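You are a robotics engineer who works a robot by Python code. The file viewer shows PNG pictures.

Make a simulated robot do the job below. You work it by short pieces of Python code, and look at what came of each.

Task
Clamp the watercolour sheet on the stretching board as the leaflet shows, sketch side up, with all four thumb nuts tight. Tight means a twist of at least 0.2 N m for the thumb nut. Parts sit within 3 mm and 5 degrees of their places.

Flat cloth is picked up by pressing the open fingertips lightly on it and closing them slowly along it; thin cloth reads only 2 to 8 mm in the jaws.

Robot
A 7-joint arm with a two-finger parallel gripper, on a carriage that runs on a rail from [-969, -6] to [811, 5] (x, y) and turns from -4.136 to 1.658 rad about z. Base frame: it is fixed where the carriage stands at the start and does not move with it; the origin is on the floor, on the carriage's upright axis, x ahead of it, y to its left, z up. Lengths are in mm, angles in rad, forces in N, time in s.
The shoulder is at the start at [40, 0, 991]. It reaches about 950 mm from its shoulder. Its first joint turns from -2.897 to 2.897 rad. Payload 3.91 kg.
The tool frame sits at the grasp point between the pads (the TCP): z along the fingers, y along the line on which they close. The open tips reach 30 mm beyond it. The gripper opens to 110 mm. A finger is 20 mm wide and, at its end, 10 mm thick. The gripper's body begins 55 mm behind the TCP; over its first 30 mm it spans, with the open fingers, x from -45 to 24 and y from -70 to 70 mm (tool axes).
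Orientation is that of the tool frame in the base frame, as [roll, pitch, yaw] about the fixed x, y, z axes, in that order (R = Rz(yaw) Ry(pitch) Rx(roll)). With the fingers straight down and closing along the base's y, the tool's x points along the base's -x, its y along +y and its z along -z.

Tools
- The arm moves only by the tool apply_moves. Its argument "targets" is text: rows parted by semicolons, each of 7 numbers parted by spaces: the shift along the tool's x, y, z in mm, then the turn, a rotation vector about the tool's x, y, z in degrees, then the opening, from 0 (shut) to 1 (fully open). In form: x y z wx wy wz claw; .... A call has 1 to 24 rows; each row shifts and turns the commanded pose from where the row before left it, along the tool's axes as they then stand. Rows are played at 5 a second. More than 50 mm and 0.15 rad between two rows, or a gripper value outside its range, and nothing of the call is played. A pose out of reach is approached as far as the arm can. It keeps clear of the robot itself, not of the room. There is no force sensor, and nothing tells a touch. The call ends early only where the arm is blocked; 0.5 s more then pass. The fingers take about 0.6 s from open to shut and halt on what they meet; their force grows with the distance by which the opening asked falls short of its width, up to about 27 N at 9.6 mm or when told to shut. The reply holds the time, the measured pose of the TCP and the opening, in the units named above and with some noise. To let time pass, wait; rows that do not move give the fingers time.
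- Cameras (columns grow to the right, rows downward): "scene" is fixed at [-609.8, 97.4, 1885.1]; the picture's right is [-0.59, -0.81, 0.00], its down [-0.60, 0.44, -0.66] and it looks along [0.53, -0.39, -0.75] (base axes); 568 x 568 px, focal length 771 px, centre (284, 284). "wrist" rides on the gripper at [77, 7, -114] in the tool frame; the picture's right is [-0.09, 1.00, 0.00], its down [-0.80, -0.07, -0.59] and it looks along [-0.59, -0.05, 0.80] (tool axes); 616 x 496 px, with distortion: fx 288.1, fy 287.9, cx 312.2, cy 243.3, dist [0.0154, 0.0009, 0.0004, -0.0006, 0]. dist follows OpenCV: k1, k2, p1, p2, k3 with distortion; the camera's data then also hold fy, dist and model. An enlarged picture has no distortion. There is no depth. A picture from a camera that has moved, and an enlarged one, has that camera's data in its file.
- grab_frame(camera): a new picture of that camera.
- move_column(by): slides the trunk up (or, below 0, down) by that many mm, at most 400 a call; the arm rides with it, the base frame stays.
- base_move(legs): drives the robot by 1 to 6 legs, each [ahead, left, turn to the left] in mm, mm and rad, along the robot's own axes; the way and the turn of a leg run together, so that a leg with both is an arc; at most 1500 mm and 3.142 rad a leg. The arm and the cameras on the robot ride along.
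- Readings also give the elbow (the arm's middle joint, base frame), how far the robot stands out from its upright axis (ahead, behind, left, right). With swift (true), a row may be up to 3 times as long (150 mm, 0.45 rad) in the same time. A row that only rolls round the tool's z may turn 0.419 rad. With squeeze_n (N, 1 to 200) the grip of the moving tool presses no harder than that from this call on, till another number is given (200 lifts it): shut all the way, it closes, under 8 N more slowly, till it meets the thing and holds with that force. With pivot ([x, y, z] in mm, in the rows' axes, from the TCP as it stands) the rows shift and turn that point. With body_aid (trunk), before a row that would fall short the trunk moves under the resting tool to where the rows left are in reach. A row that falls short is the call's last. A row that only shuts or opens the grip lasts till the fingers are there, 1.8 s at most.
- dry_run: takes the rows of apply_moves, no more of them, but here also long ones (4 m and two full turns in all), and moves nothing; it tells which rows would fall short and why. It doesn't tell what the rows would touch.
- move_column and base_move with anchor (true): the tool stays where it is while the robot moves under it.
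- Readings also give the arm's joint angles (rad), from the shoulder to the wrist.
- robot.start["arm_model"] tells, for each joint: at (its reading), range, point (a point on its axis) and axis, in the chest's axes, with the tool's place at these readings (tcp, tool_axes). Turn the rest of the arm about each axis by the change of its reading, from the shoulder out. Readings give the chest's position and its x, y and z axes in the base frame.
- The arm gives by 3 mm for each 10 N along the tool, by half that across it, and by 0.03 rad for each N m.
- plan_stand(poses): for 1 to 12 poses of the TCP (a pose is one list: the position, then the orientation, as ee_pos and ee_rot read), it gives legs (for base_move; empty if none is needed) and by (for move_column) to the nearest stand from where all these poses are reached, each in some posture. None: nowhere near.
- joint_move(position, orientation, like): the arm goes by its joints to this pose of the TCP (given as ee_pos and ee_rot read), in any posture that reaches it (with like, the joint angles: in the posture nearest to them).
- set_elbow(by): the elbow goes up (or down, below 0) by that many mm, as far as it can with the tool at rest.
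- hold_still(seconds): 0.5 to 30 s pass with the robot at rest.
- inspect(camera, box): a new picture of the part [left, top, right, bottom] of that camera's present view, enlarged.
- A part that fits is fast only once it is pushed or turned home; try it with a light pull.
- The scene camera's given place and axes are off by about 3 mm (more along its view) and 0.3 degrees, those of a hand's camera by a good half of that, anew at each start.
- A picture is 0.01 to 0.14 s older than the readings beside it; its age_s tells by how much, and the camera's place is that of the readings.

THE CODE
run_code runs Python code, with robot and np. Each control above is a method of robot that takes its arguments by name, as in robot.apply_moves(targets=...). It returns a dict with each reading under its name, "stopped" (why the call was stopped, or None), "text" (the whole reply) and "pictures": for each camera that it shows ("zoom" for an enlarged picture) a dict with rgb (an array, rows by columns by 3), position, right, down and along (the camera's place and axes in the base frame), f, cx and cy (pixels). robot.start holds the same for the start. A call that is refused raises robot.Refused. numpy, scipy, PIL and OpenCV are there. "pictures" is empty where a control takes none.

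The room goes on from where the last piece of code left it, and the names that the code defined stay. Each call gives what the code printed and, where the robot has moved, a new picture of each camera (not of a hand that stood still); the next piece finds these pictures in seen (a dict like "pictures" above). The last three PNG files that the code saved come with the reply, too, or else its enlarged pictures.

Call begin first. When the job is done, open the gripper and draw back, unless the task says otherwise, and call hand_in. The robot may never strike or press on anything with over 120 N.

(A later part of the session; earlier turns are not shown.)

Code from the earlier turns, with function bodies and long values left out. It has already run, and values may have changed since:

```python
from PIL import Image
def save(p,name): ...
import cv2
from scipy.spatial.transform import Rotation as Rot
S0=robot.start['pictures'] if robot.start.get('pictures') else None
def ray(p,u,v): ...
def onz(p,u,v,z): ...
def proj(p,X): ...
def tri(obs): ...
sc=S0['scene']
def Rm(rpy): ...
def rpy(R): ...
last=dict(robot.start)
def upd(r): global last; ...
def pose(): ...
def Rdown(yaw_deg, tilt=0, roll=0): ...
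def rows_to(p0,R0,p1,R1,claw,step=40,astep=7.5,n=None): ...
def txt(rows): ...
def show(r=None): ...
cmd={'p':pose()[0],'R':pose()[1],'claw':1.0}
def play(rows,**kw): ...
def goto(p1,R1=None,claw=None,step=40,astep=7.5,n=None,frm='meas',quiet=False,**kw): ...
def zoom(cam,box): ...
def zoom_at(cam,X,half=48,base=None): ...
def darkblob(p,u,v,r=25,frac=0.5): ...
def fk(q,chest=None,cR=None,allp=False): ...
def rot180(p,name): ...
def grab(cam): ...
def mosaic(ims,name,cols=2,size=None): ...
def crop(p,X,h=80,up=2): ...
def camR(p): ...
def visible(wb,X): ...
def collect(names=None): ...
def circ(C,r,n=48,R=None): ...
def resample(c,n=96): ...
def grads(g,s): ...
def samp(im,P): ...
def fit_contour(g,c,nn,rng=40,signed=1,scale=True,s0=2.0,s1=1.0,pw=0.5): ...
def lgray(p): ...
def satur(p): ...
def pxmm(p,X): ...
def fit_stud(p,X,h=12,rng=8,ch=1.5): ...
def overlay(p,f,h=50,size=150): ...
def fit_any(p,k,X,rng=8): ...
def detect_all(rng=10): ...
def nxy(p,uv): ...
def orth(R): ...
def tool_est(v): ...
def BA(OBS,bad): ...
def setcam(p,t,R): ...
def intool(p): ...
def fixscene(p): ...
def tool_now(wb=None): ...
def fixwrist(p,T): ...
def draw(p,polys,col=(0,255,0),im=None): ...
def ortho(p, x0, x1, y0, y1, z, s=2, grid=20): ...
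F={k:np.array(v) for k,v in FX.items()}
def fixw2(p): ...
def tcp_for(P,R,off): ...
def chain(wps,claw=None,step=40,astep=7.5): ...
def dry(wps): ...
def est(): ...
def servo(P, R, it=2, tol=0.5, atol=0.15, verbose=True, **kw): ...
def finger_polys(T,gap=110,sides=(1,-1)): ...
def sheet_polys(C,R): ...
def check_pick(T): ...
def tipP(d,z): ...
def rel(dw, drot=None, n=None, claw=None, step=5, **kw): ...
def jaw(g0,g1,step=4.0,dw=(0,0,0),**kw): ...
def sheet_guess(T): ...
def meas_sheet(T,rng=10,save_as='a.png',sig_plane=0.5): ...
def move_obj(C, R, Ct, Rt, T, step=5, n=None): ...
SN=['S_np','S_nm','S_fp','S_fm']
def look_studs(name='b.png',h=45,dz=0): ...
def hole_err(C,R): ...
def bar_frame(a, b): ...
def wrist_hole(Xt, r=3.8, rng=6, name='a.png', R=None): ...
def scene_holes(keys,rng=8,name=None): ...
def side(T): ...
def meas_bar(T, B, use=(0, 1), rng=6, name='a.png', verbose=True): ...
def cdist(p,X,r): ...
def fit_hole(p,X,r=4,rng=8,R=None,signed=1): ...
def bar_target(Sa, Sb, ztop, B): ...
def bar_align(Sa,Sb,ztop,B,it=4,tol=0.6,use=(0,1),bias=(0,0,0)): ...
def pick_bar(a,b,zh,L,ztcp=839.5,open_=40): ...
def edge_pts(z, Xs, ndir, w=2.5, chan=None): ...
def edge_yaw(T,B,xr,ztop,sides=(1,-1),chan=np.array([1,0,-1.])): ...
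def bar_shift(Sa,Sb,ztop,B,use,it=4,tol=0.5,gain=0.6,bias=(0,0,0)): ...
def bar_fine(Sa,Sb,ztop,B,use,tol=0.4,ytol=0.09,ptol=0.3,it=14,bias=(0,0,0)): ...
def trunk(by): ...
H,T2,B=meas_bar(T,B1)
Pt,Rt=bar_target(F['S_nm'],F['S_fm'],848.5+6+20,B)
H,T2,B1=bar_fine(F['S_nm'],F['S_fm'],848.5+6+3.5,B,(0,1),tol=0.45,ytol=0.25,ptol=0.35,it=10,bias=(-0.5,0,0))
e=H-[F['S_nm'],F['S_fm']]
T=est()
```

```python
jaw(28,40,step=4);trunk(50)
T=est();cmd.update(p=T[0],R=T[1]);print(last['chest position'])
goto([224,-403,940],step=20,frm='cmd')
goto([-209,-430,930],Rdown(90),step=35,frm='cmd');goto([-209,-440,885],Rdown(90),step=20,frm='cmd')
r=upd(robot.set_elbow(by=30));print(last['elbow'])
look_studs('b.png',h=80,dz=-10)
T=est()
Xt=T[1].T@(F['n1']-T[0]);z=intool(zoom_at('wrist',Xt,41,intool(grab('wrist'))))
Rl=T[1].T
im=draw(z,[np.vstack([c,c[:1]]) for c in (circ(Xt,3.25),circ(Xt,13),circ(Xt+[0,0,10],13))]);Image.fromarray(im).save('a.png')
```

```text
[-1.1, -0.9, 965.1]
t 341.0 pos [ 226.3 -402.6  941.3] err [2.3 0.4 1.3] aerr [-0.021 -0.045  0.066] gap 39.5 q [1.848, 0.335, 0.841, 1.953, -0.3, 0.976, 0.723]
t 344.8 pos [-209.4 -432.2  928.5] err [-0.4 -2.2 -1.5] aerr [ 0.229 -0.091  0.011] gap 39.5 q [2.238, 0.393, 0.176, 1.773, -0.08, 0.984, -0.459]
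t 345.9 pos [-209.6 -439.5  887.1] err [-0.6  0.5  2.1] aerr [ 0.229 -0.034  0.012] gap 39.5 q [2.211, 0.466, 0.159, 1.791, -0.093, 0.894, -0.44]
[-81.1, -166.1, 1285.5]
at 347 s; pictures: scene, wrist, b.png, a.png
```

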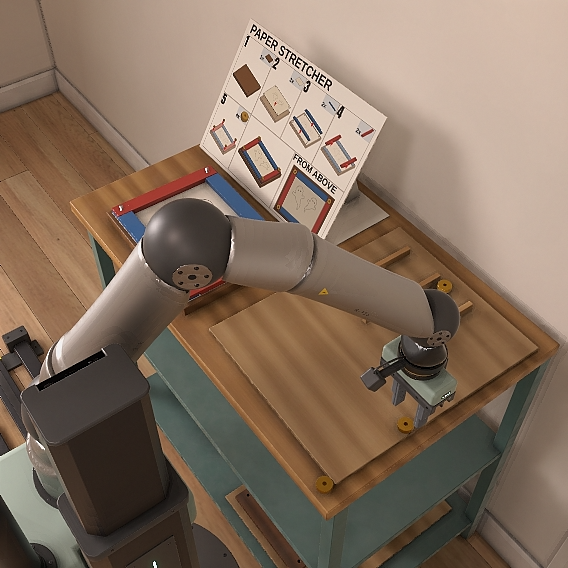

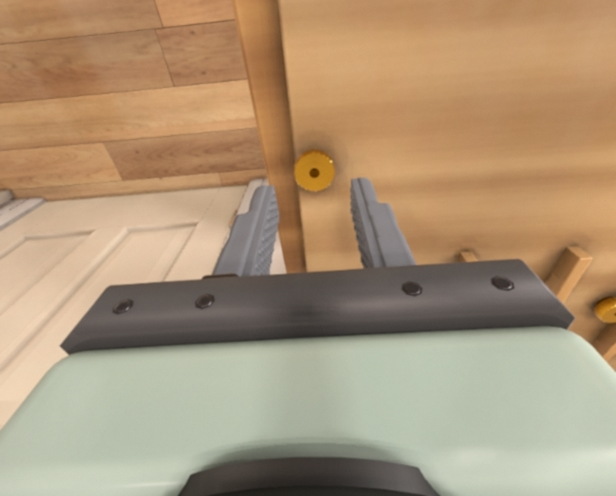

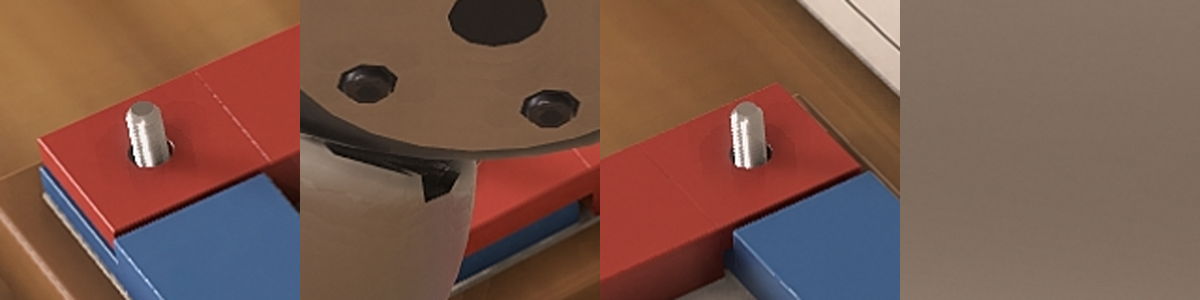

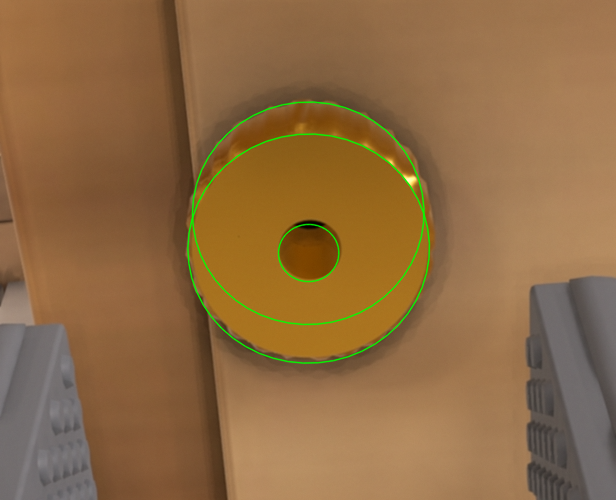

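```python
def nut_in_tool(Xt,rng=5,name='a.png'):
    z=intool(zoom_at('wrist',Xt,41,intool(grab('wrist'))))
    f=fit_hole(z,Xt,3.25,rng);X=onz(z,*f['uv'],Xt[2])
    if name:
        im=draw(z,[np.vstack([c,c[:1]]) for c in (circ(X,3.25),circ(X,13))]);Image.fromarray(im).save(name)
    return X,f
def pick_nut(k,Rg,open_=38,off=(0,0)):
    zn=F[k][2];Pg=F[k]+[0,0,19]
    T=servo(Pg+[0,0,18],Rg,it=1,step=10)
    for i in range(6):
        Xt=T[1].T@(F[k]-T[0]);X,f=nut_in_tool(Xt)
        e=T[0]+T[1]@X-(T[0]+T[1]@[off[0],off[1],19]); print(' nut off',e.round(2),'score',round(f['s'],1))
        if np.abs(e[:2]).max()<0.5: break
        rel([0.7*e[0],0.7*e[1],0],n=2);T=est()
    trunk(e[2]);T=est()
    X0,f=nut_in_tool(T[1].T@(F[k]-T[0]));print(' before closing',X0)
    jaw(open_,24,step=3.5);play([[0,0,0,0,0,0,0]]*3);cmd['claw']=0;show()
    zt=0.5*(X0[2]+19)
    X1,f=nut_in_tool(np.array([X0[0],0,zt]));print(' gripped',X1)
    trunk(6);trunk(24);T=est();show()
    X2,f=nut_in_tool(X1);print(' lifted',X2);cmd.update(p=T[0],R=T[1])
    return X2
jaw(40,38,step=2)
NT=pick_nut('n1',Rdown(90))
```

```text
t 349.7 at [-207.585 -441.379  859.672] err [ 1.451 -1.335  0.123] aerr [0.135 0.031 0.056] gap 37.9 q [2.197, 0.504, 0.148, 1.813, -0.098, 0.833, -0.433]
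 nut off [ -1.65   1.11 -18.12] score 4.3
 nut off [  0.06  -0.36 -17.65] score 4.3
 before closing [-0.439  0.072 19.207]
t 354.2 pos [-210.2, -439.0, 841.8] rot [-3.14, 0.004, 1.571] gap 25.9 q [2.197, 0.503, 0.143, 1.822, -0.096, 0.819, -0.438] stop None
 gripped [-0.202  0.105 19.103]
t 356.5 pos [-210.2, -438.5, 871.3] rot [-3.14, 0.004, 1.571] gap 25.9 q [2.199, 0.499, 0.143, 1.82, -0.096, 0.824, -0.438] stop None
 lifted [-0.214  0.105 19.103]
at 356 s; pictures: scene, wrist, a.png
```

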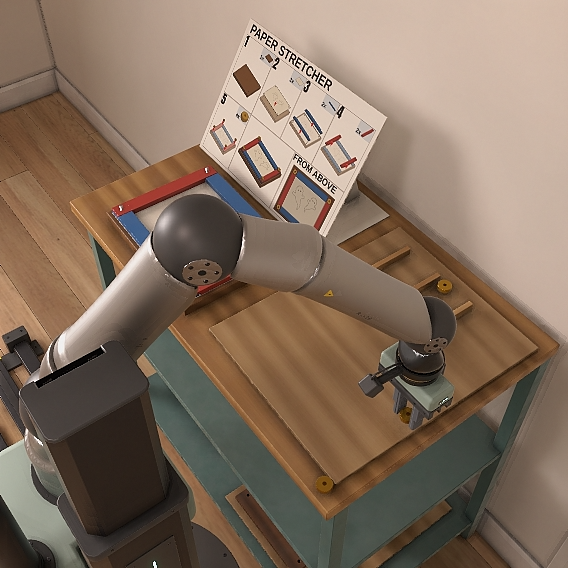

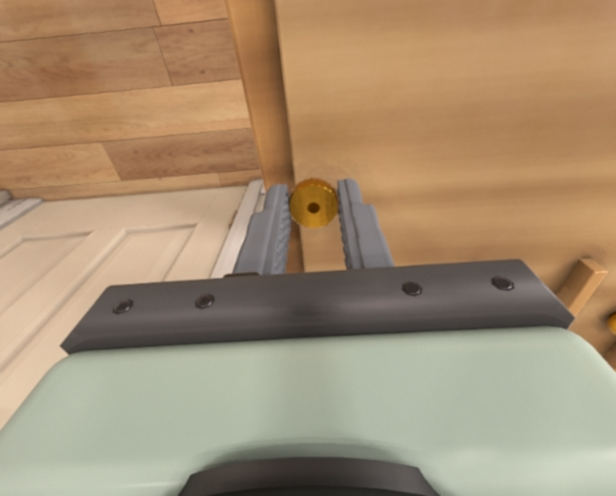

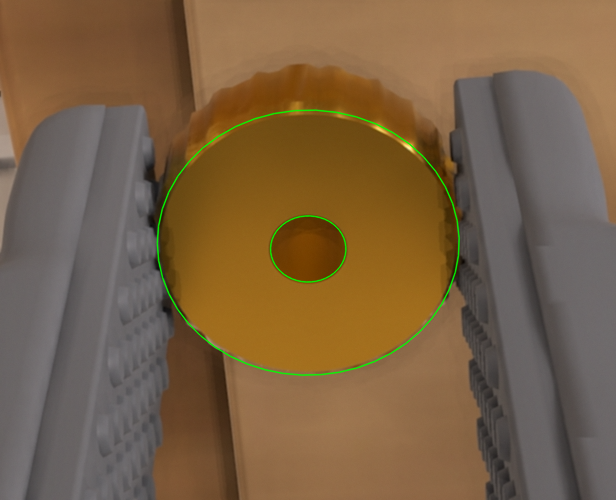

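```python
def spin(deg,dz=0,rate=20,claw=None,**kw):
    n=max(1,int(np.ceil(abs(deg)/rate)));claw=cmd['claw'] if claw is None else claw
    r=play([[0,0,dz/n,0,0,deg/n,claw]]*n,**kw);cmd['claw']=claw
    cmd['R']=cmd['R']@Rot.from_euler('z',deg,degrees=True).as_matrix();cmd['p']=cmd['p']-[0,0,dz];return r
def yaw_of(R): return np.degrees(np.arctan2(R[1,0],R[0,0]))
def stud_in_tool(T,k,name='a.png',rng=5):
    wb=fixwrist(grab('wrist'),T);z=fixwrist(zoom_at('wrist',F[k],41,wb),T)
    f=fit_stud(z,F[k],h=8,rng=rng)
    if name:
        im=np.asarray(z['rgb']).copy()
        for q in f['c']: cv2.circle(im,(int(round(q[0])),int(round(q[1]))),1,(0,255,0),-1)
        cv2.circle(im,tuple(np.round(f['uv']).astype(int)),2,(255,0,255),-1);Image.fromarray(im).save(name)
    return onz(z,*f['uv'],F[k][2]),f
k='S_nm'
goto([-209,-440,940],step=12,frm='cmd');goto([F[k][0],F[k][1],940],step=25,frm='cmd')
spin(np.degrees(-2.65-last['joint angles'][6]));show()
T=est();y=yaw_of(T[1]);T=servo([F[k][0],F[k][1],918],Rdown(y),it=1,step=8)
X,f=stud_in_tool(T,k);print(X,X-F[k],f['s']);print(nut_in_tool(NT,name=None)[0])
```

```text
t 358.0 pos [-208.9 -439.7  939.8] err [ 0.1  0.3 -0.2] aerr [ 0.007 -0.111 -0.045] gap 25.9 q [2.194, 0.403, 0.138, 1.756, -0.066, 0.983, -0.459]
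t 362.2 pos [ 228.2 -306.   937. ] err [ 0.945 -1.807 -3.   ] aerr [ 0.007 -0.111  0.07 ] gap 25.9 q [1.566, 0.082, 0.571, 2.229, -0.066, 0.843, 0.618]
t 364.7 pos [227.9, -304.8, 940.0] rot [3.136, -0.001, -1.445] gap 25.9 q [1.733, 0.087, 0.749, 2.227, -0.086, 0.853, -2.627] stop None
t 367.2 at [ 227.502 -302.993  919.564] err [0.247 1.2   1.564] aerr [-0.424 -0.171  0.076] gap 25.9 q [1.773, 0.134, 0.801, 2.26, -0.14, 0.785, -2.576]
[ 227.245 -304.369  848.172] [-0.01  -0.176  0.   ] 3.1968148207143816
[-0.222  0.073 19.103]
at 367 s; pictures: scene, wrist, a.png
```

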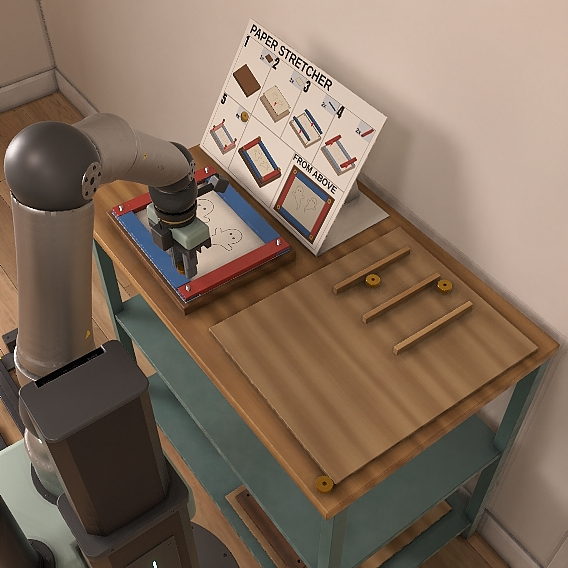

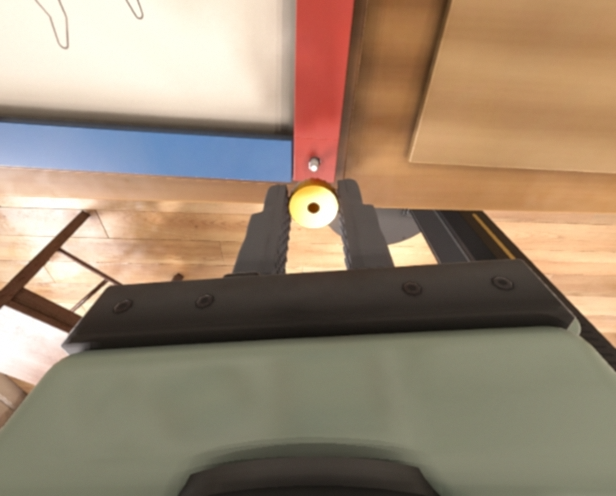

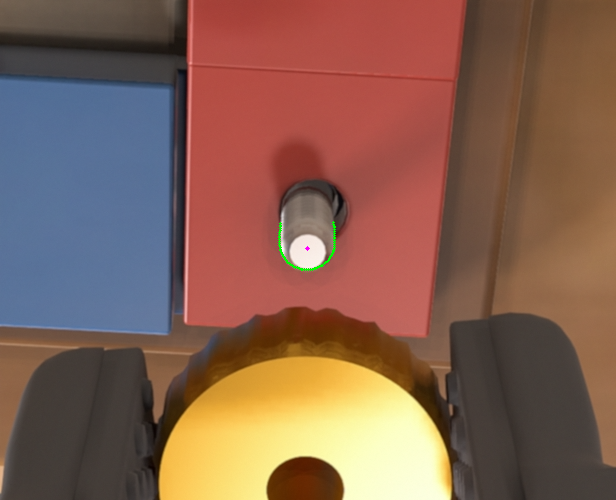

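```python
def nut_align(k,NT,tol=0.4,it=10):
    for i in range(it+1):
        T=est();X,f=stud_in_tool(T,k)
        nb=T[0]+T[1]@(NT+[0,0,14.3]);e=X-nb
        tilt=np.degrees(np.arccos(-T[1][2,2]))
        print(' stud-nut',e.round(2),'map diff',(X-F[k])[:2].round(2),'tilt %.2f'%tilt,'score %.1f'%f['s'])
        if (np.linalg.norm(e[:2])<tol and tilt<0.6) or i==it: break
        dr=None
        if tilt>=0.6:
            dr=0.6*np.degrees(np.cross(T[1][:,2],[0,0,-1.]))
        d=np.r_[0.6*e[:2],0]
        if np.linalg.norm(d)<0.35: d*=0.35/np.linalg.norm(d)
        rel(d,dr,n=2)
    return T,e
T,e=nut_align(k,NT)
trunk(e[2]+1.5);T=est();print(T[0])
def look_nut(k,name='b.png',h=70):
    z=fixscene(zoom_at('scene',F[k],47,fixscene(grab('scene'))));w=intool(zoom_at('wrist',NT+[0,0,10],50,intool(grab('wrist'))))
    mosaic([crop(z,F[k]+[0,0,3],h,500/(2*h)),w],name,2);return z,w
z,w=look_nut(k)
```

```text
stud-nut [ -0.2   -1.35 -37.99] map diff [ 0.01 -0.2 ] tilt 0.46 score 3.2
 stud-nut [ -0.46   0.19 -38.05] map diff [ 0.06 -0.27] tilt 0.39 score 3.3
 stud-nut [  0.35  -0.16 -37.38] map diff [-0.3   0.46] tilt 0.36 score 3.2
[ 226.57  -304.862  883.44 ]
at 371 s; pictures: scene, wrist, a.png, b.png
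```

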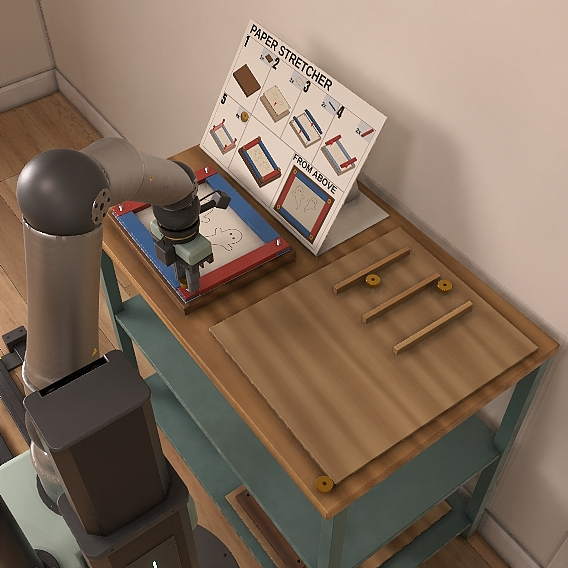

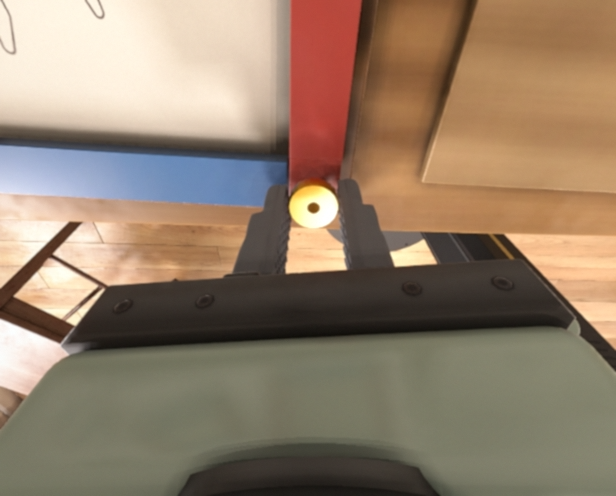

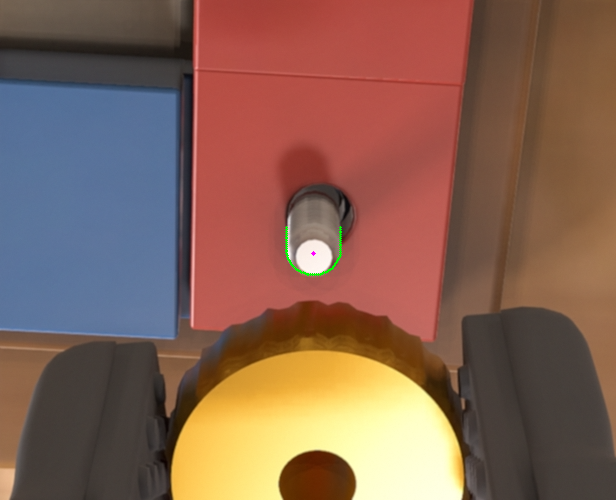

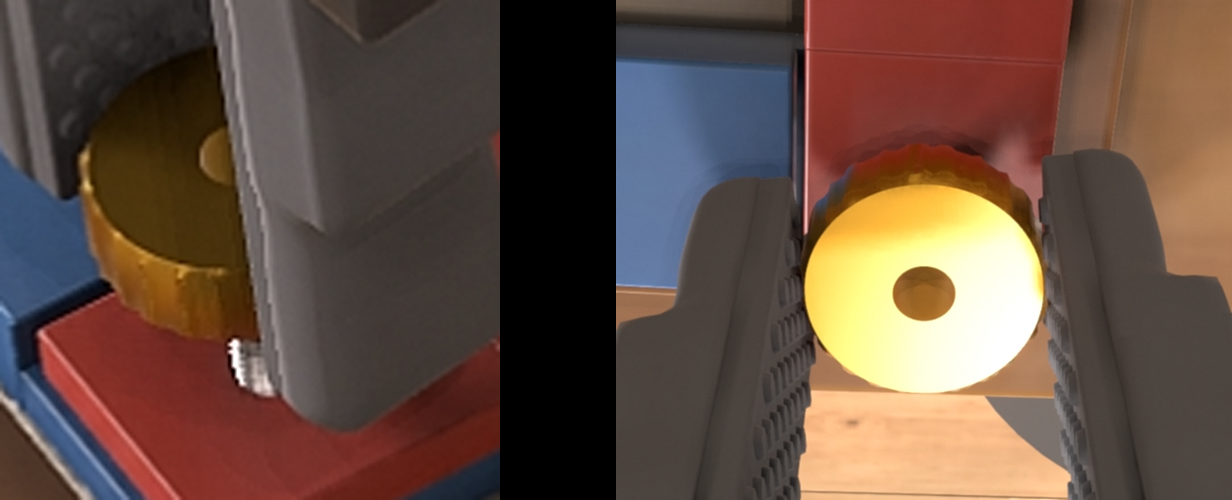

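```python
def gray(p): return cv2.GaussianBlur(np.log(np.asarray(p['rgb']).astype('float32')+15),(0,0),0.8)
def track(p0,p1,uv,h=30,s=25):
    a=gray(p0);b=gray(p1);u,v=int(round(uv[0])),int(round(uv[1]))
    t=a[v-h:v+h,u-h:u+h];w=b[max(0,v-h-s):v+h+s,max(0,u-h-s):u+h+s];o=np.array([max(0,u-h-s)-(u-h),max(0,v-h-s)-(v-h)])
    m=cv2.matchTemplate(w,t,cv2.TM_CCOEFF_NORMED);j,i=np.unravel_index(np.argmax(m),m.shape)
    def sub(a,b,c): return 0.5*(a-c)/(a-2*b+c)
    try: d=np.array([i+sub(m[j,i-1],m[j,i],m[j,i+1]),j+sub(m[j-1,i],m[j,i],m[j+1,i])])
    except IndexError: d=np.array([i,j],float)
    return d+o,m.max()
def szoom(k): return fixscene(zoom_at('scene',F[k]+[0,0,15],47,fixscene(sc)))
z0=szoom(k);P=T[0]+T[1]@[0,0,10];uv=proj(z0,P);dv=proj(z0,P-[0,0,1])-uv;print(dv)
tot=0
for i in range(6):
    trunk(-1);tot+=1;upd(robot.hold_still(seconds=0.5));z1=szoom(k);d,s=track(z0,z1,uv,h=28)
    X,f=nut_in_tool(NT,name=None)
    print(tot,'moved %.2f'%(d@dv/(dv@dv)),'side %.2f'%(np.cross(dv,d)/np.linalg.norm(dv)/pxmm(z0,P)),'m %.2f'%s,'nut',X.round(2),last['ee_pos'],last['chest position'][2])
    if tot-d@dv/(dv@dv)>1.2: break
z,w=look_nut(k)
```

```text
[0.32  2.274]
1 moved 1.07 side 0.02 m 1.00 nut [-0.23  0.06 19.1 ] [226.5, -305.9, 881.8] 942.5
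2 moved 2.30 side 0.01 m 1.00 nut [-0.23  0.06 19.1 ] [227.2, -303.9, 880.0] 942.5
3 moved 3.24 side -0.03 m 1.00 nut [-0.23  0.06 19.1 ] [227.3, -304.2, 880.0] 939.2
4 moved 3.93 side -0.04 m 0.99 nut [-0.22  0.06 19.1 ] [226.9, -304.7, 878.6] 939.2
5 moved 5.16 side -0.08 m 1.00 nut [-0.22  0.06 19.1 ] [226.2, -304.6, 877.7] 937.7
6 moved 6.18 side -0.07 m 1.00 nut [-0.22  0.06 19.1 ] [226.3, -304.9, 876.7] 937.7
at 378 s; pictures: scene, wrist, b.png
```

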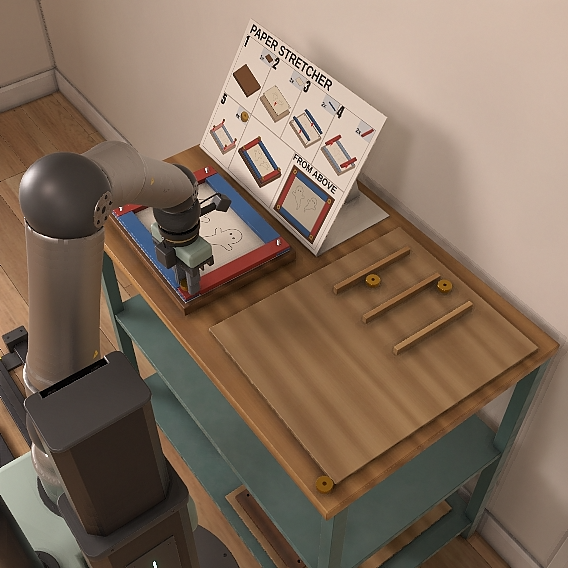

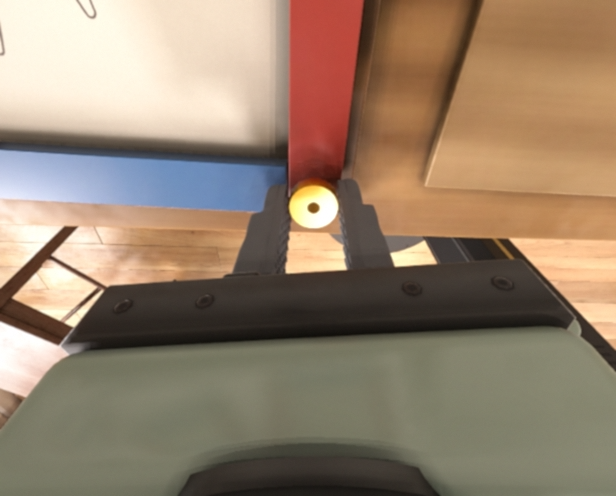

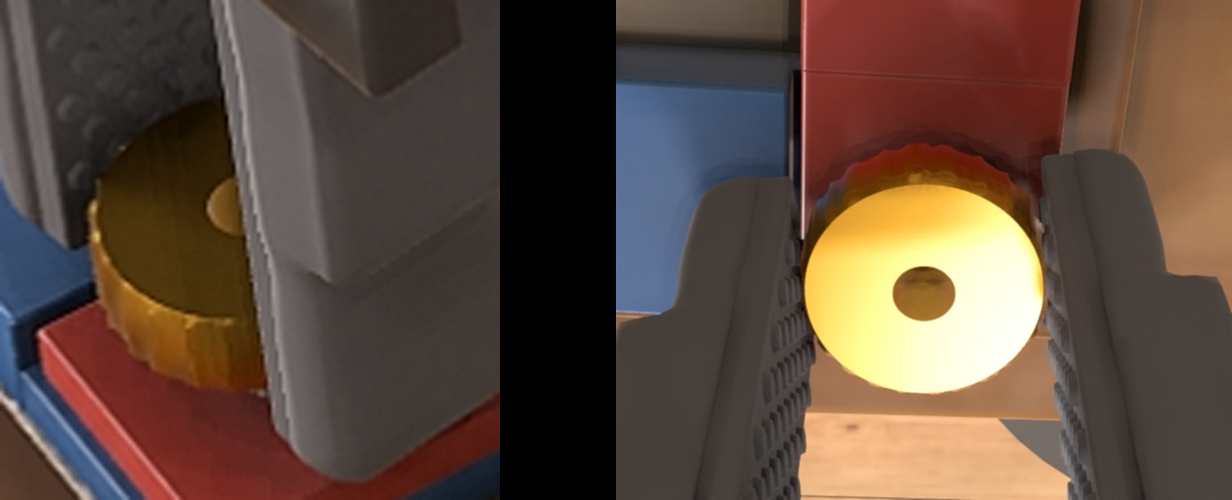

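```python
for i in range(6):
    trunk(-1);tot+=1;upd(robot.hold_still(seconds=0.5));z1=szoom(k);d,s=track(z0,z1,uv,h=28,s=35)
    X,f=nut_in_tool(NT,name=None)
    print(tot,'moved %.2f'%(d@dv/(dv@dv)),'side %.2f'%(np.cross(dv,d)/np.linalg.norm(dv)/pxmm(z0,P)),'m %.2f'%s,'nut',X.round(2),last['ee_pos'],last['chest position'][2])
    if tot-d@dv/(dv@dv)>1.0 or abs(X[0]-NT[0])>0.4: break
z,w=look_nut(k)
```

```text
7 moved 6.80 side -0.03 m 0.99 nut [-0.22  0.06 19.1 ] [226.3, -304.0, 876.3] 937.7
8 moved 8.09 side -0.11 m 1.00 nut [-0.22  0.07 19.1 ] [227.5, -305.1, 875.2] 933.7
9 moved 8.10 side -0.10 m 1.00 nut [-0.22  0.08 19.1 ] [227.5, -305.1, 875.2] 933.7
10 moved 8.11 side -0.10 m 1.00 nut [-0.21  0.08 19.1 ] [227.5, -305.1, 875.2] 933.7
at 382 s; pictures: scene, wrist, b.png
```

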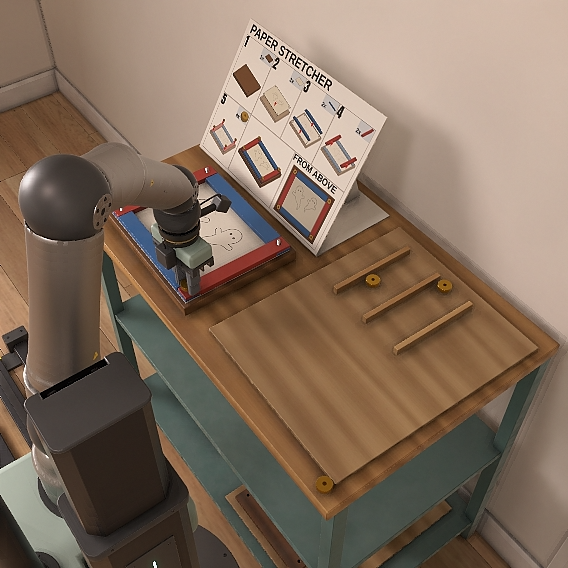

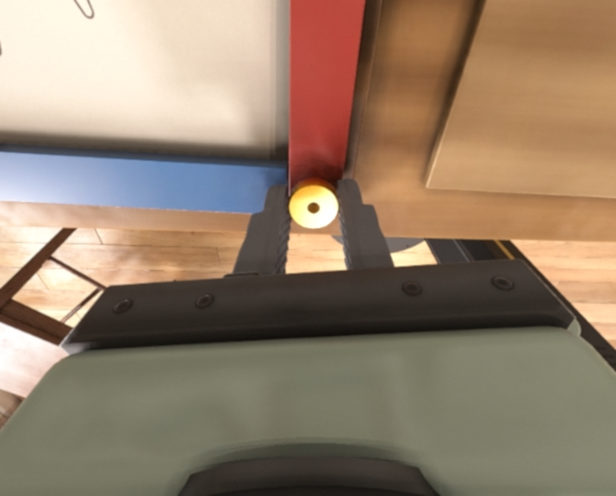

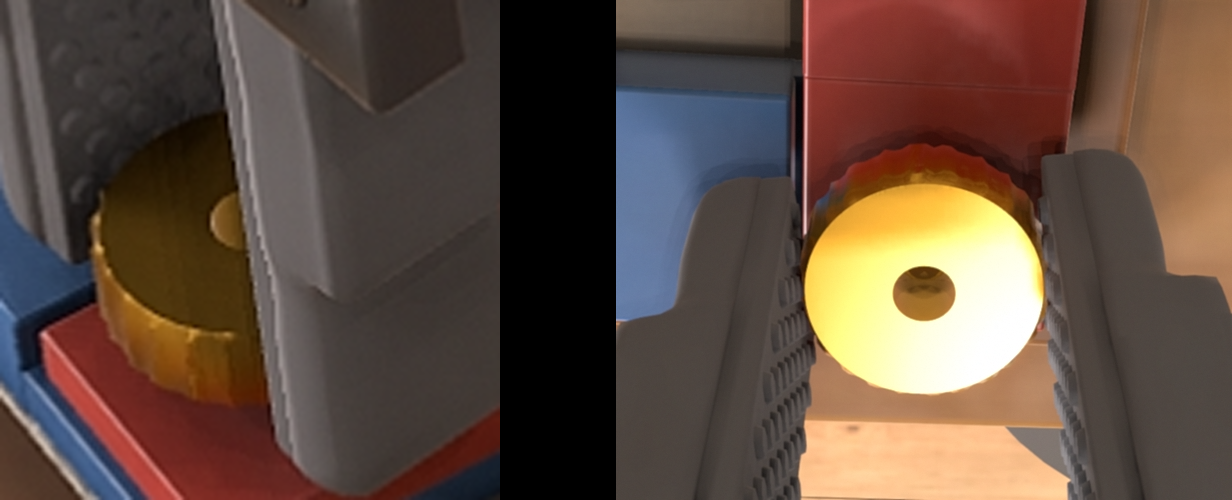

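```python
def wnut(): return intool(zoom_at('wrist',np.array([0,0,24.]),41,intool(S0['wrist'])))
ims=[wnut()]
for i in range(3):
    spin(100,dz=0.3,rate=12.5);T=est();print(T[0],round(yaw_of(T[1]),1),last['joint angles'],last['finger_gap'],nut_in_tool(NT,name=None)[0]);ims.append(wnut())
    if last['stopped']: break
mosaic(ims,'a.png',2)
```

```text
[ 227.237 -304.493  874.267] 177.3 [1.539, 0.117, 0.546, 2.26, -0.086, 0.778, -0.89] 25.9 [-0.302  0.089 19.103]
[ 227.068 -304.555  873.711] 77.5 [1.4, 0.108, 0.4, 2.255, -0.058, 0.787, 0.826] 25.7 [-0.253  0.113 19.103]
[ 227.104 -304.844  873.672] -22.7 [1.302, 0.106, 0.295, 2.255, -0.042, 0.784, 2.559] 25.7 [-0.148  0.139 19.103]
at 390 s; pictures: scene, wrist, a.png
```

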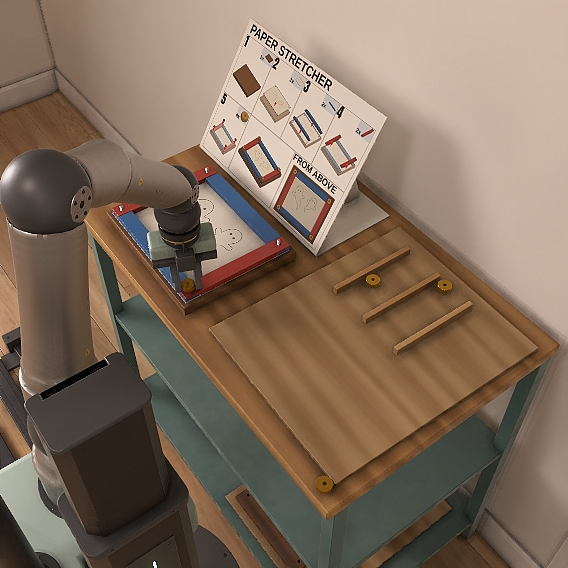

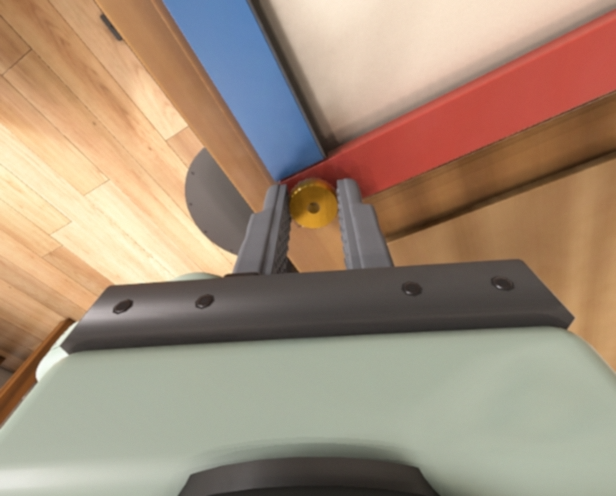

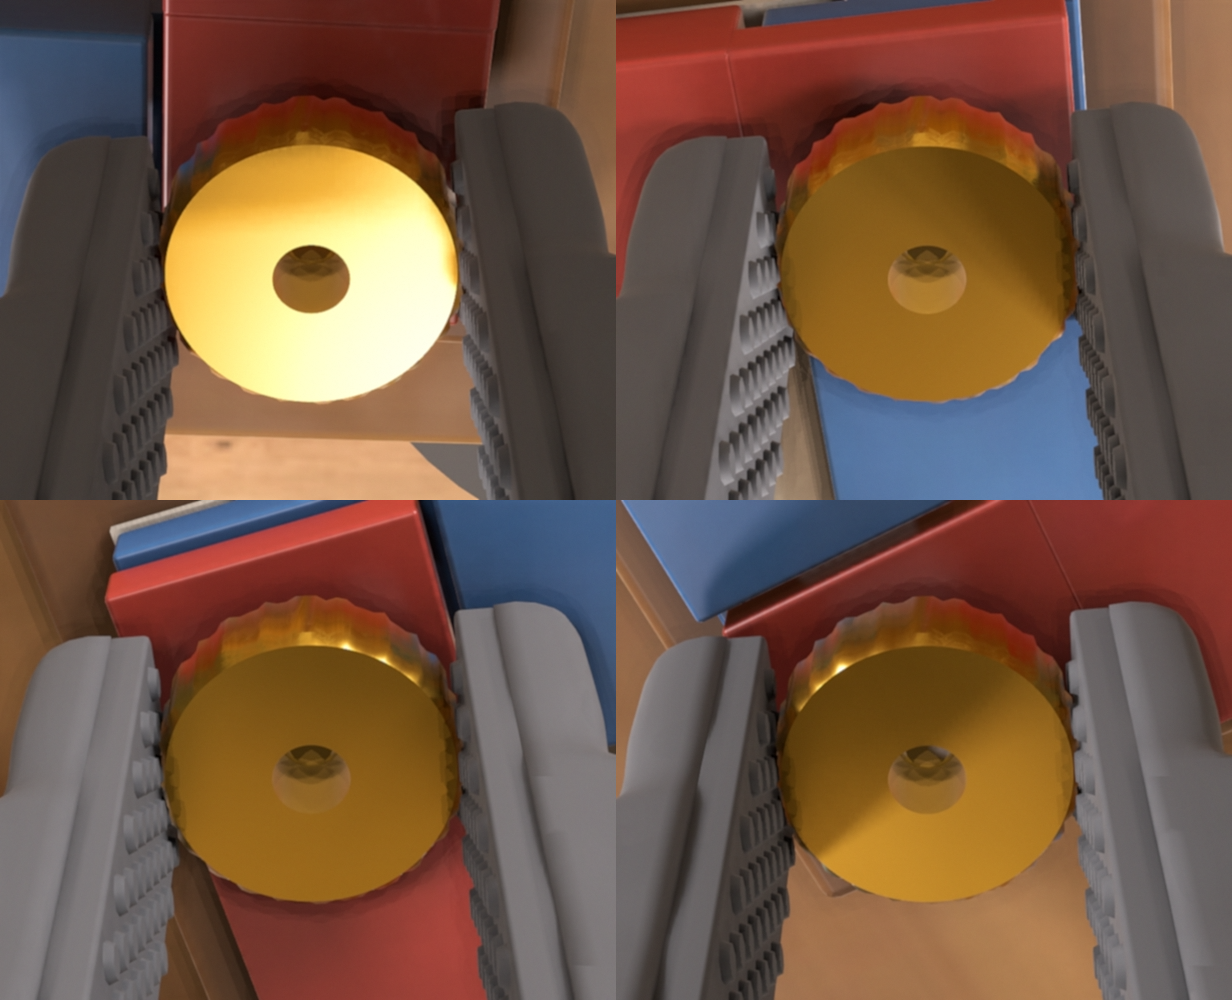

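```python
def nut_height(k,z0,name=None):
    X=np.array([F[k][0],F[k][1],z0]);z=szoom(k);f=fit_hole(z,X,3.25,3)
    uv=proj(z,X);dv=proj(z,X+[0,0,1])-uv;d=f['uv']-uv
    if name: Image.fromarray(overlay(z,f,70,420)).save(name)
    return round(z0+d@dv/(dv@dv),2),round((dv[0]*d[1]-dv[1]*d[0])/np.linalg.norm(dv)/pxmm(z,X),2),round(f['s'],1)
print(nut_height(k,855,'a.png'))
trunk(2);upd(robot.hold_still(seconds=0.5));print(nut_height(k,855),last['ee_pos'])
trunk(2);upd(robot.hold_still(seconds=0.5));print(nut_height(k,855),last['ee_pos'])
trunk(-2);upd(robot.hold_still(seconds=0.5));print(nut_height(k,855,'b.png'),last['ee_pos'])
```

```text
(np.float64(854.01), np.float64(0.25), np.float64(2.8))
(np.float64(854.02), np.float64(0.3), np.float64(2.8)) [227.3, -305.3, 872.5]
(np.float64(854.63), np.float64(0.37), np.float64(2.8)) [227.4, -305.3, 873.0]
(np.float64(854.01), np.float64(0.22), np.float64(2.8)) [227.3, -305.3, 872.5]
at 393 s; pictures: scene, wrist, a.png, b.png
```

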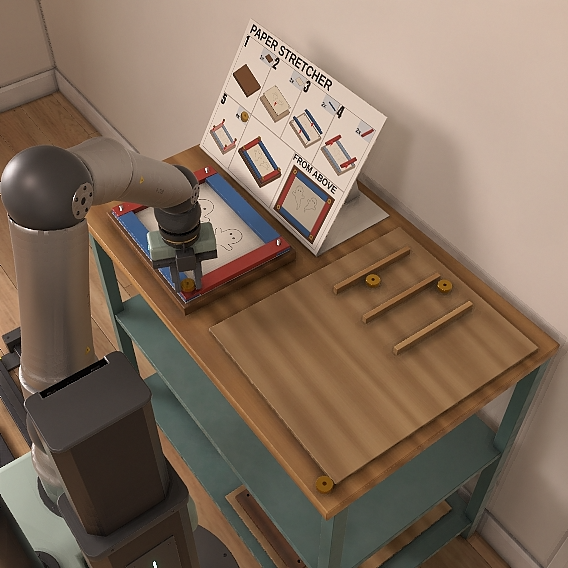

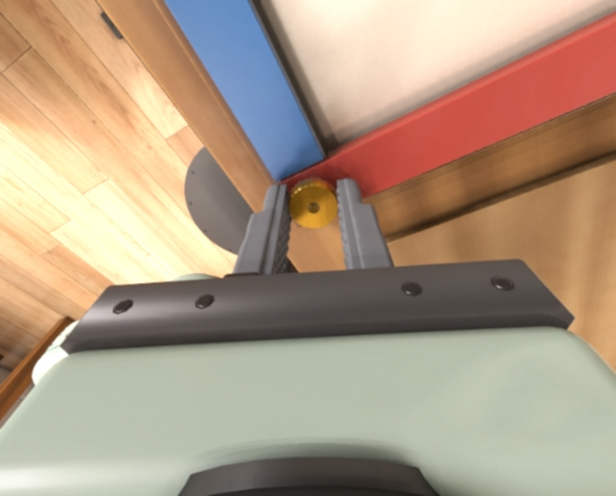

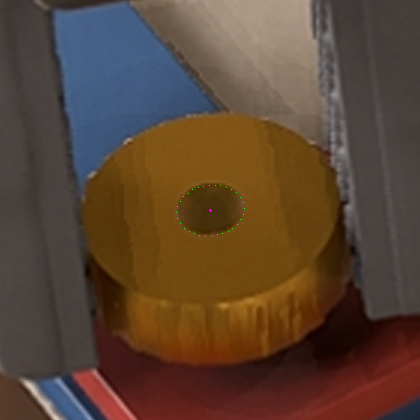

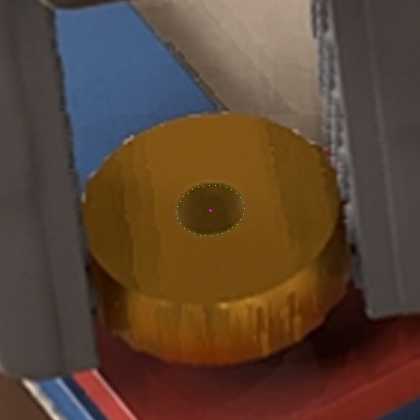

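```python
def unwrap(p,C,dz,r0=11,r1=15,a0=-70,a1=70):
    th=np.radians(np.arange(a0,a1,0.25));r=np.arange(r0,r1,0.025);TH,RR=np.meshgrid(th,r)
    P=np.stack([C[0]+RR*np.cos(TH),C[1]+RR*np.sin(TH),np.full(TH.shape,C[2]+dz)],-1).reshape(-1,3)
    uv=proj(p,P).reshape(*TH.shape,2).astype('float32')
    return cv2.remap(np.asarray(p['rgb']).astype('uint8'),uv[...,0],uv[...,1],cv2.INTER_CUBIC),th,r
U=[]
for p in ims:
    f=fit_hole(p,NT,3.25,3);C=onz(p,*f['uv'],NT[2])
    a=unwrap(p,C,8.5)[0];b=unwrap(p,C,0.8,a0=110,a1=250)[0]
    U+= [np.clip((a/255.)**0.7*300,0,255),np.clip((b/255.)**0.7*300,0,255)]
mosaic(U,'a.png',2)
```

```text
at 393 s; pictures: a.png
```

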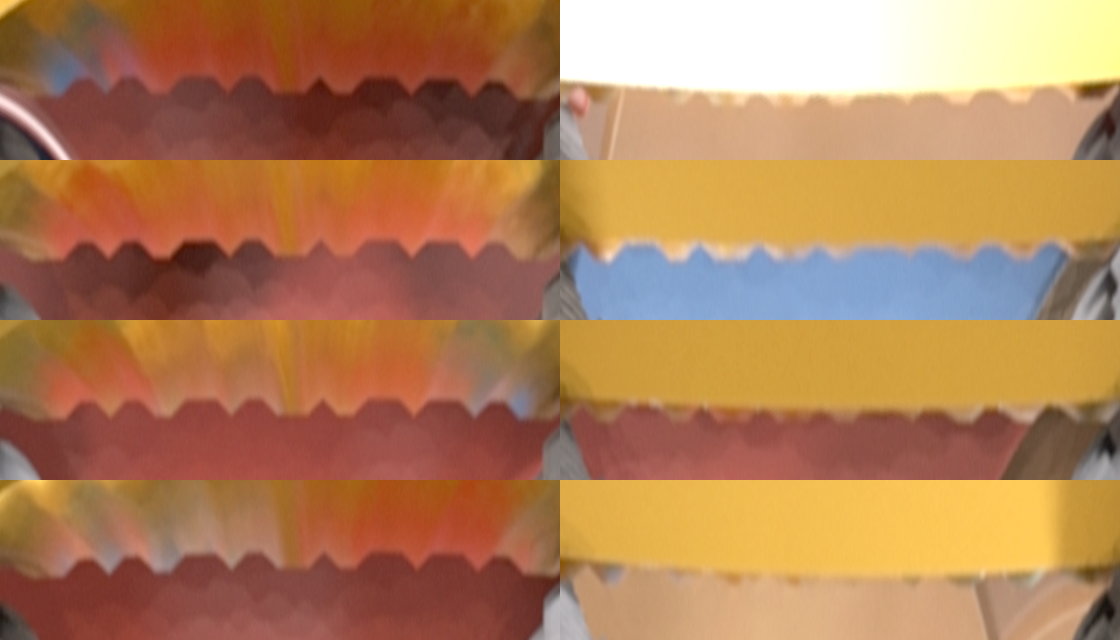

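```python
from scipy.ndimage import gaussian_filter1d
def profile(p,zt=19.1):
    Xt=np.array([0,0,zt]);f=fit_hole(p,Xt,3.25,3);C=onz(p,*f['uv'],zt)
    a,th,r=unwrap(p,C,8.5,12.3,14.0,-56,56)
    g=cv2.GaussianBlur(np.log(a.astype('float32')+10),(0,0),sigmaX=1.5,sigmaY=2)
    G=np.linalg.norm(np.gradient(g,axis=0),axis=2);G=G**3
    pr=(G*r[:,None]).sum(0)/G.sum(0);pr=pr-gaussian_filter1d(pr,50)
    return np.clip(pr,-0.3,0.3),C
def slip(pa,pb,mx=45):
    best=[]
    for s in range(-mx*4,mx*4+1):
        a=pa[max(0,-s):len(pa)-max(0,s)];b=pb[max(0,s):len(pb)-max(0,-s)]
        best.append(np.corrcoef(a,b)[0,1]-0.0015*abs(s)/4)
    i=int(np.argmax(best));return -(i-mx*4)/4,round(best[i],2)
PR=[profile(p)[0] for p in ims];print([slip(PR[0],q) for q in PR[1:]])
def regrip(k,ztop,q7=-2.7,sq=12,press=0.8):
    # open, wind back, centre on the nut, close
    play([[0,0,0,0,0,0,34/110]],squeeze_n=200);cmd['claw']=34/110
    spin(np.degrees(q7-last['joint angles'][6]),rate=22)
    for i in range(7):
        T=est();Xt=T[1].T@(np.r_[F[k][:2],ztop]-T[0]);X,f=nut_in_tool(Xt,name=None,rng=3)
        e=T[1]@(X-[0,0,19.1]);tilt=np.degrees(np.arccos(-T[1][2,2]))
        if np.linalg.norm(e[:2])<0.6 and abs(e[2])<1.2 and tilt<0.7: break
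        rel(0.6*e,0.6*np.degrees(np.cross(T[1][:,2],[0,0,-1.])) if tilt>=0.7 else None,n=2)
    print(' regrip off',e.round(2),'tilt %.2f'%tilt,'tries',i)
    play([[0,0,0,0,0,0,0]]*2,squeeze_n=sq);cmd['claw']=0;upd(robot.hold_still(seconds=0.5))
    return X[2]
def turn(deg,zt,pitch=1.0,step=50,rate=12.5,lim=1.5):
    p0=profile(wnut(),zt)[0];done=0
    while done<deg-1e-6:
        d=min(step,deg-done);spin(d,dz=pitch*d/360,rate=rate);done+=d
        upd(robot.hold_still(seconds=0.5));p1,C=profile(wnut(),zt);s=slip(p0,p1)
        print('  turned',done,'slip',s,'nut',C[:2].round(2),'z',last['ee_pos'][2],'q7',last['joint angles'][6],'gap',last['finger_gap'])
        if abs(s[0])>lim or s[1]<0.55 or last['stopped']: return done,s
    return done,None
zt=regrip(k,854.0)
print(turn(300,zt));print(nut_height(k,853,'a.png'))
```

```text
[(-0.25, np.float64(0.95)), (-0.75, np.float64(0.96)), (-1.0, np.float64(0.94))]
 regrip off [ 0.2  -0.46 -0.94] tilt 0.18 tries 0
  turned 50 slip (0.25, np.float64(0.9)) nut [0.5  0.13] z 873.5 q7 -1.749 gap 25.7
  turned 100 slip (-0.5, np.float64(0.96)) nut [0.56 0.12] z 873.7 q7 -0.899 gap 25.7
  turned 150 slip (-0.75, np.float64(0.97)) nut [0.66 0.14] z 874.1 q7 -0.051 gap 25.7
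  turned 200 slip (-0.75, np.float64(0.95)) nut [0.69 0.15] z 874.0 q7 0.82 gap 25.7
  turned 250 slip (-1.0, np.float64(0.96)) nut [0.79 0.13] z 874.2 q7 1.669 gap 25.8
  turned 300 slip (-1.25, np.float64(0.95)) nut [0.91 0.17] z 874.1 q7 2.529 gap 25.7
(300, None)
(np.float64(853.03), np.float64(1.01), np.float64(3.1))
at 409 s; pictures: scene, wrist, a.png
```

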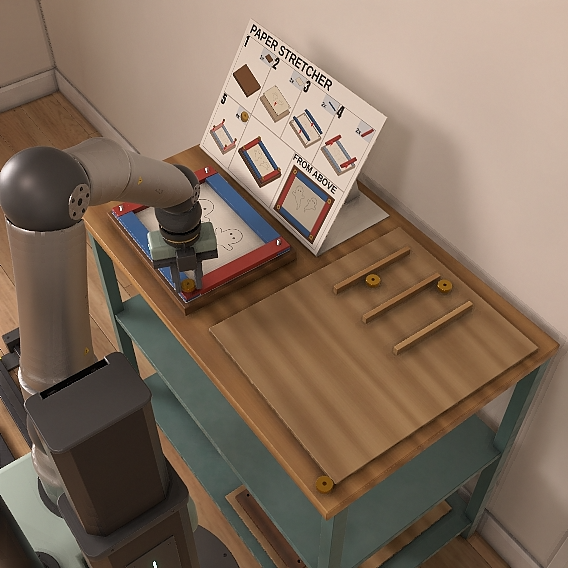

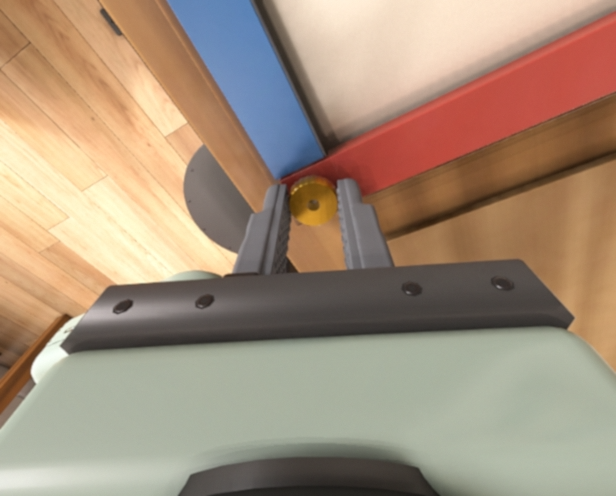

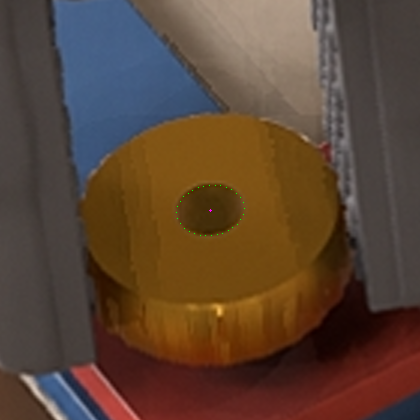

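```python
def studs_now(keys=SN,name='a.png'):
    ims=[];out={}
    for kk in keys:
        z=szoom(kk);f=fit_stud(z,F[kk],h=7,rng=4);X=onz(z,*f['uv'],F[kk][2]);out[kk]=X
        print(kk,(X-F[kk]).round(2),round(f['s'],1));ims.append(overlay(z,f,40,240))
    mosaic(ims,name,4);return out
o=studs_now(['S_np','S_fp','S_fm'])
play([[0,0,0,0,0,0,34/110]],squeeze_n=200);cmd['claw']=34/110;T=est();print(T[0])
print(nut_height(k,853));o=studs_now(['S_np','S_fp','S_fm'])
```

```text
S_np [-0.61 -0.01  0.  ] 4.7
S_fp [-0.32  0.14  0.  ] 4.7
S_fm [ 0.05 -0.8  -0.  ] 4.7
[ 226.434 -304.099  873.288]
(np.float64(853.12), np.float64(1.0), np.float64(3.5))
S_np [-0.6  -0.01  0.  ] 4.7
S_fp [-0.32  0.14  0.  ] 4.7
S_fm [ 0.06 -0.8  -0.  ] 4.7
at 411 s; pictures: scene, wrist, a.png
```

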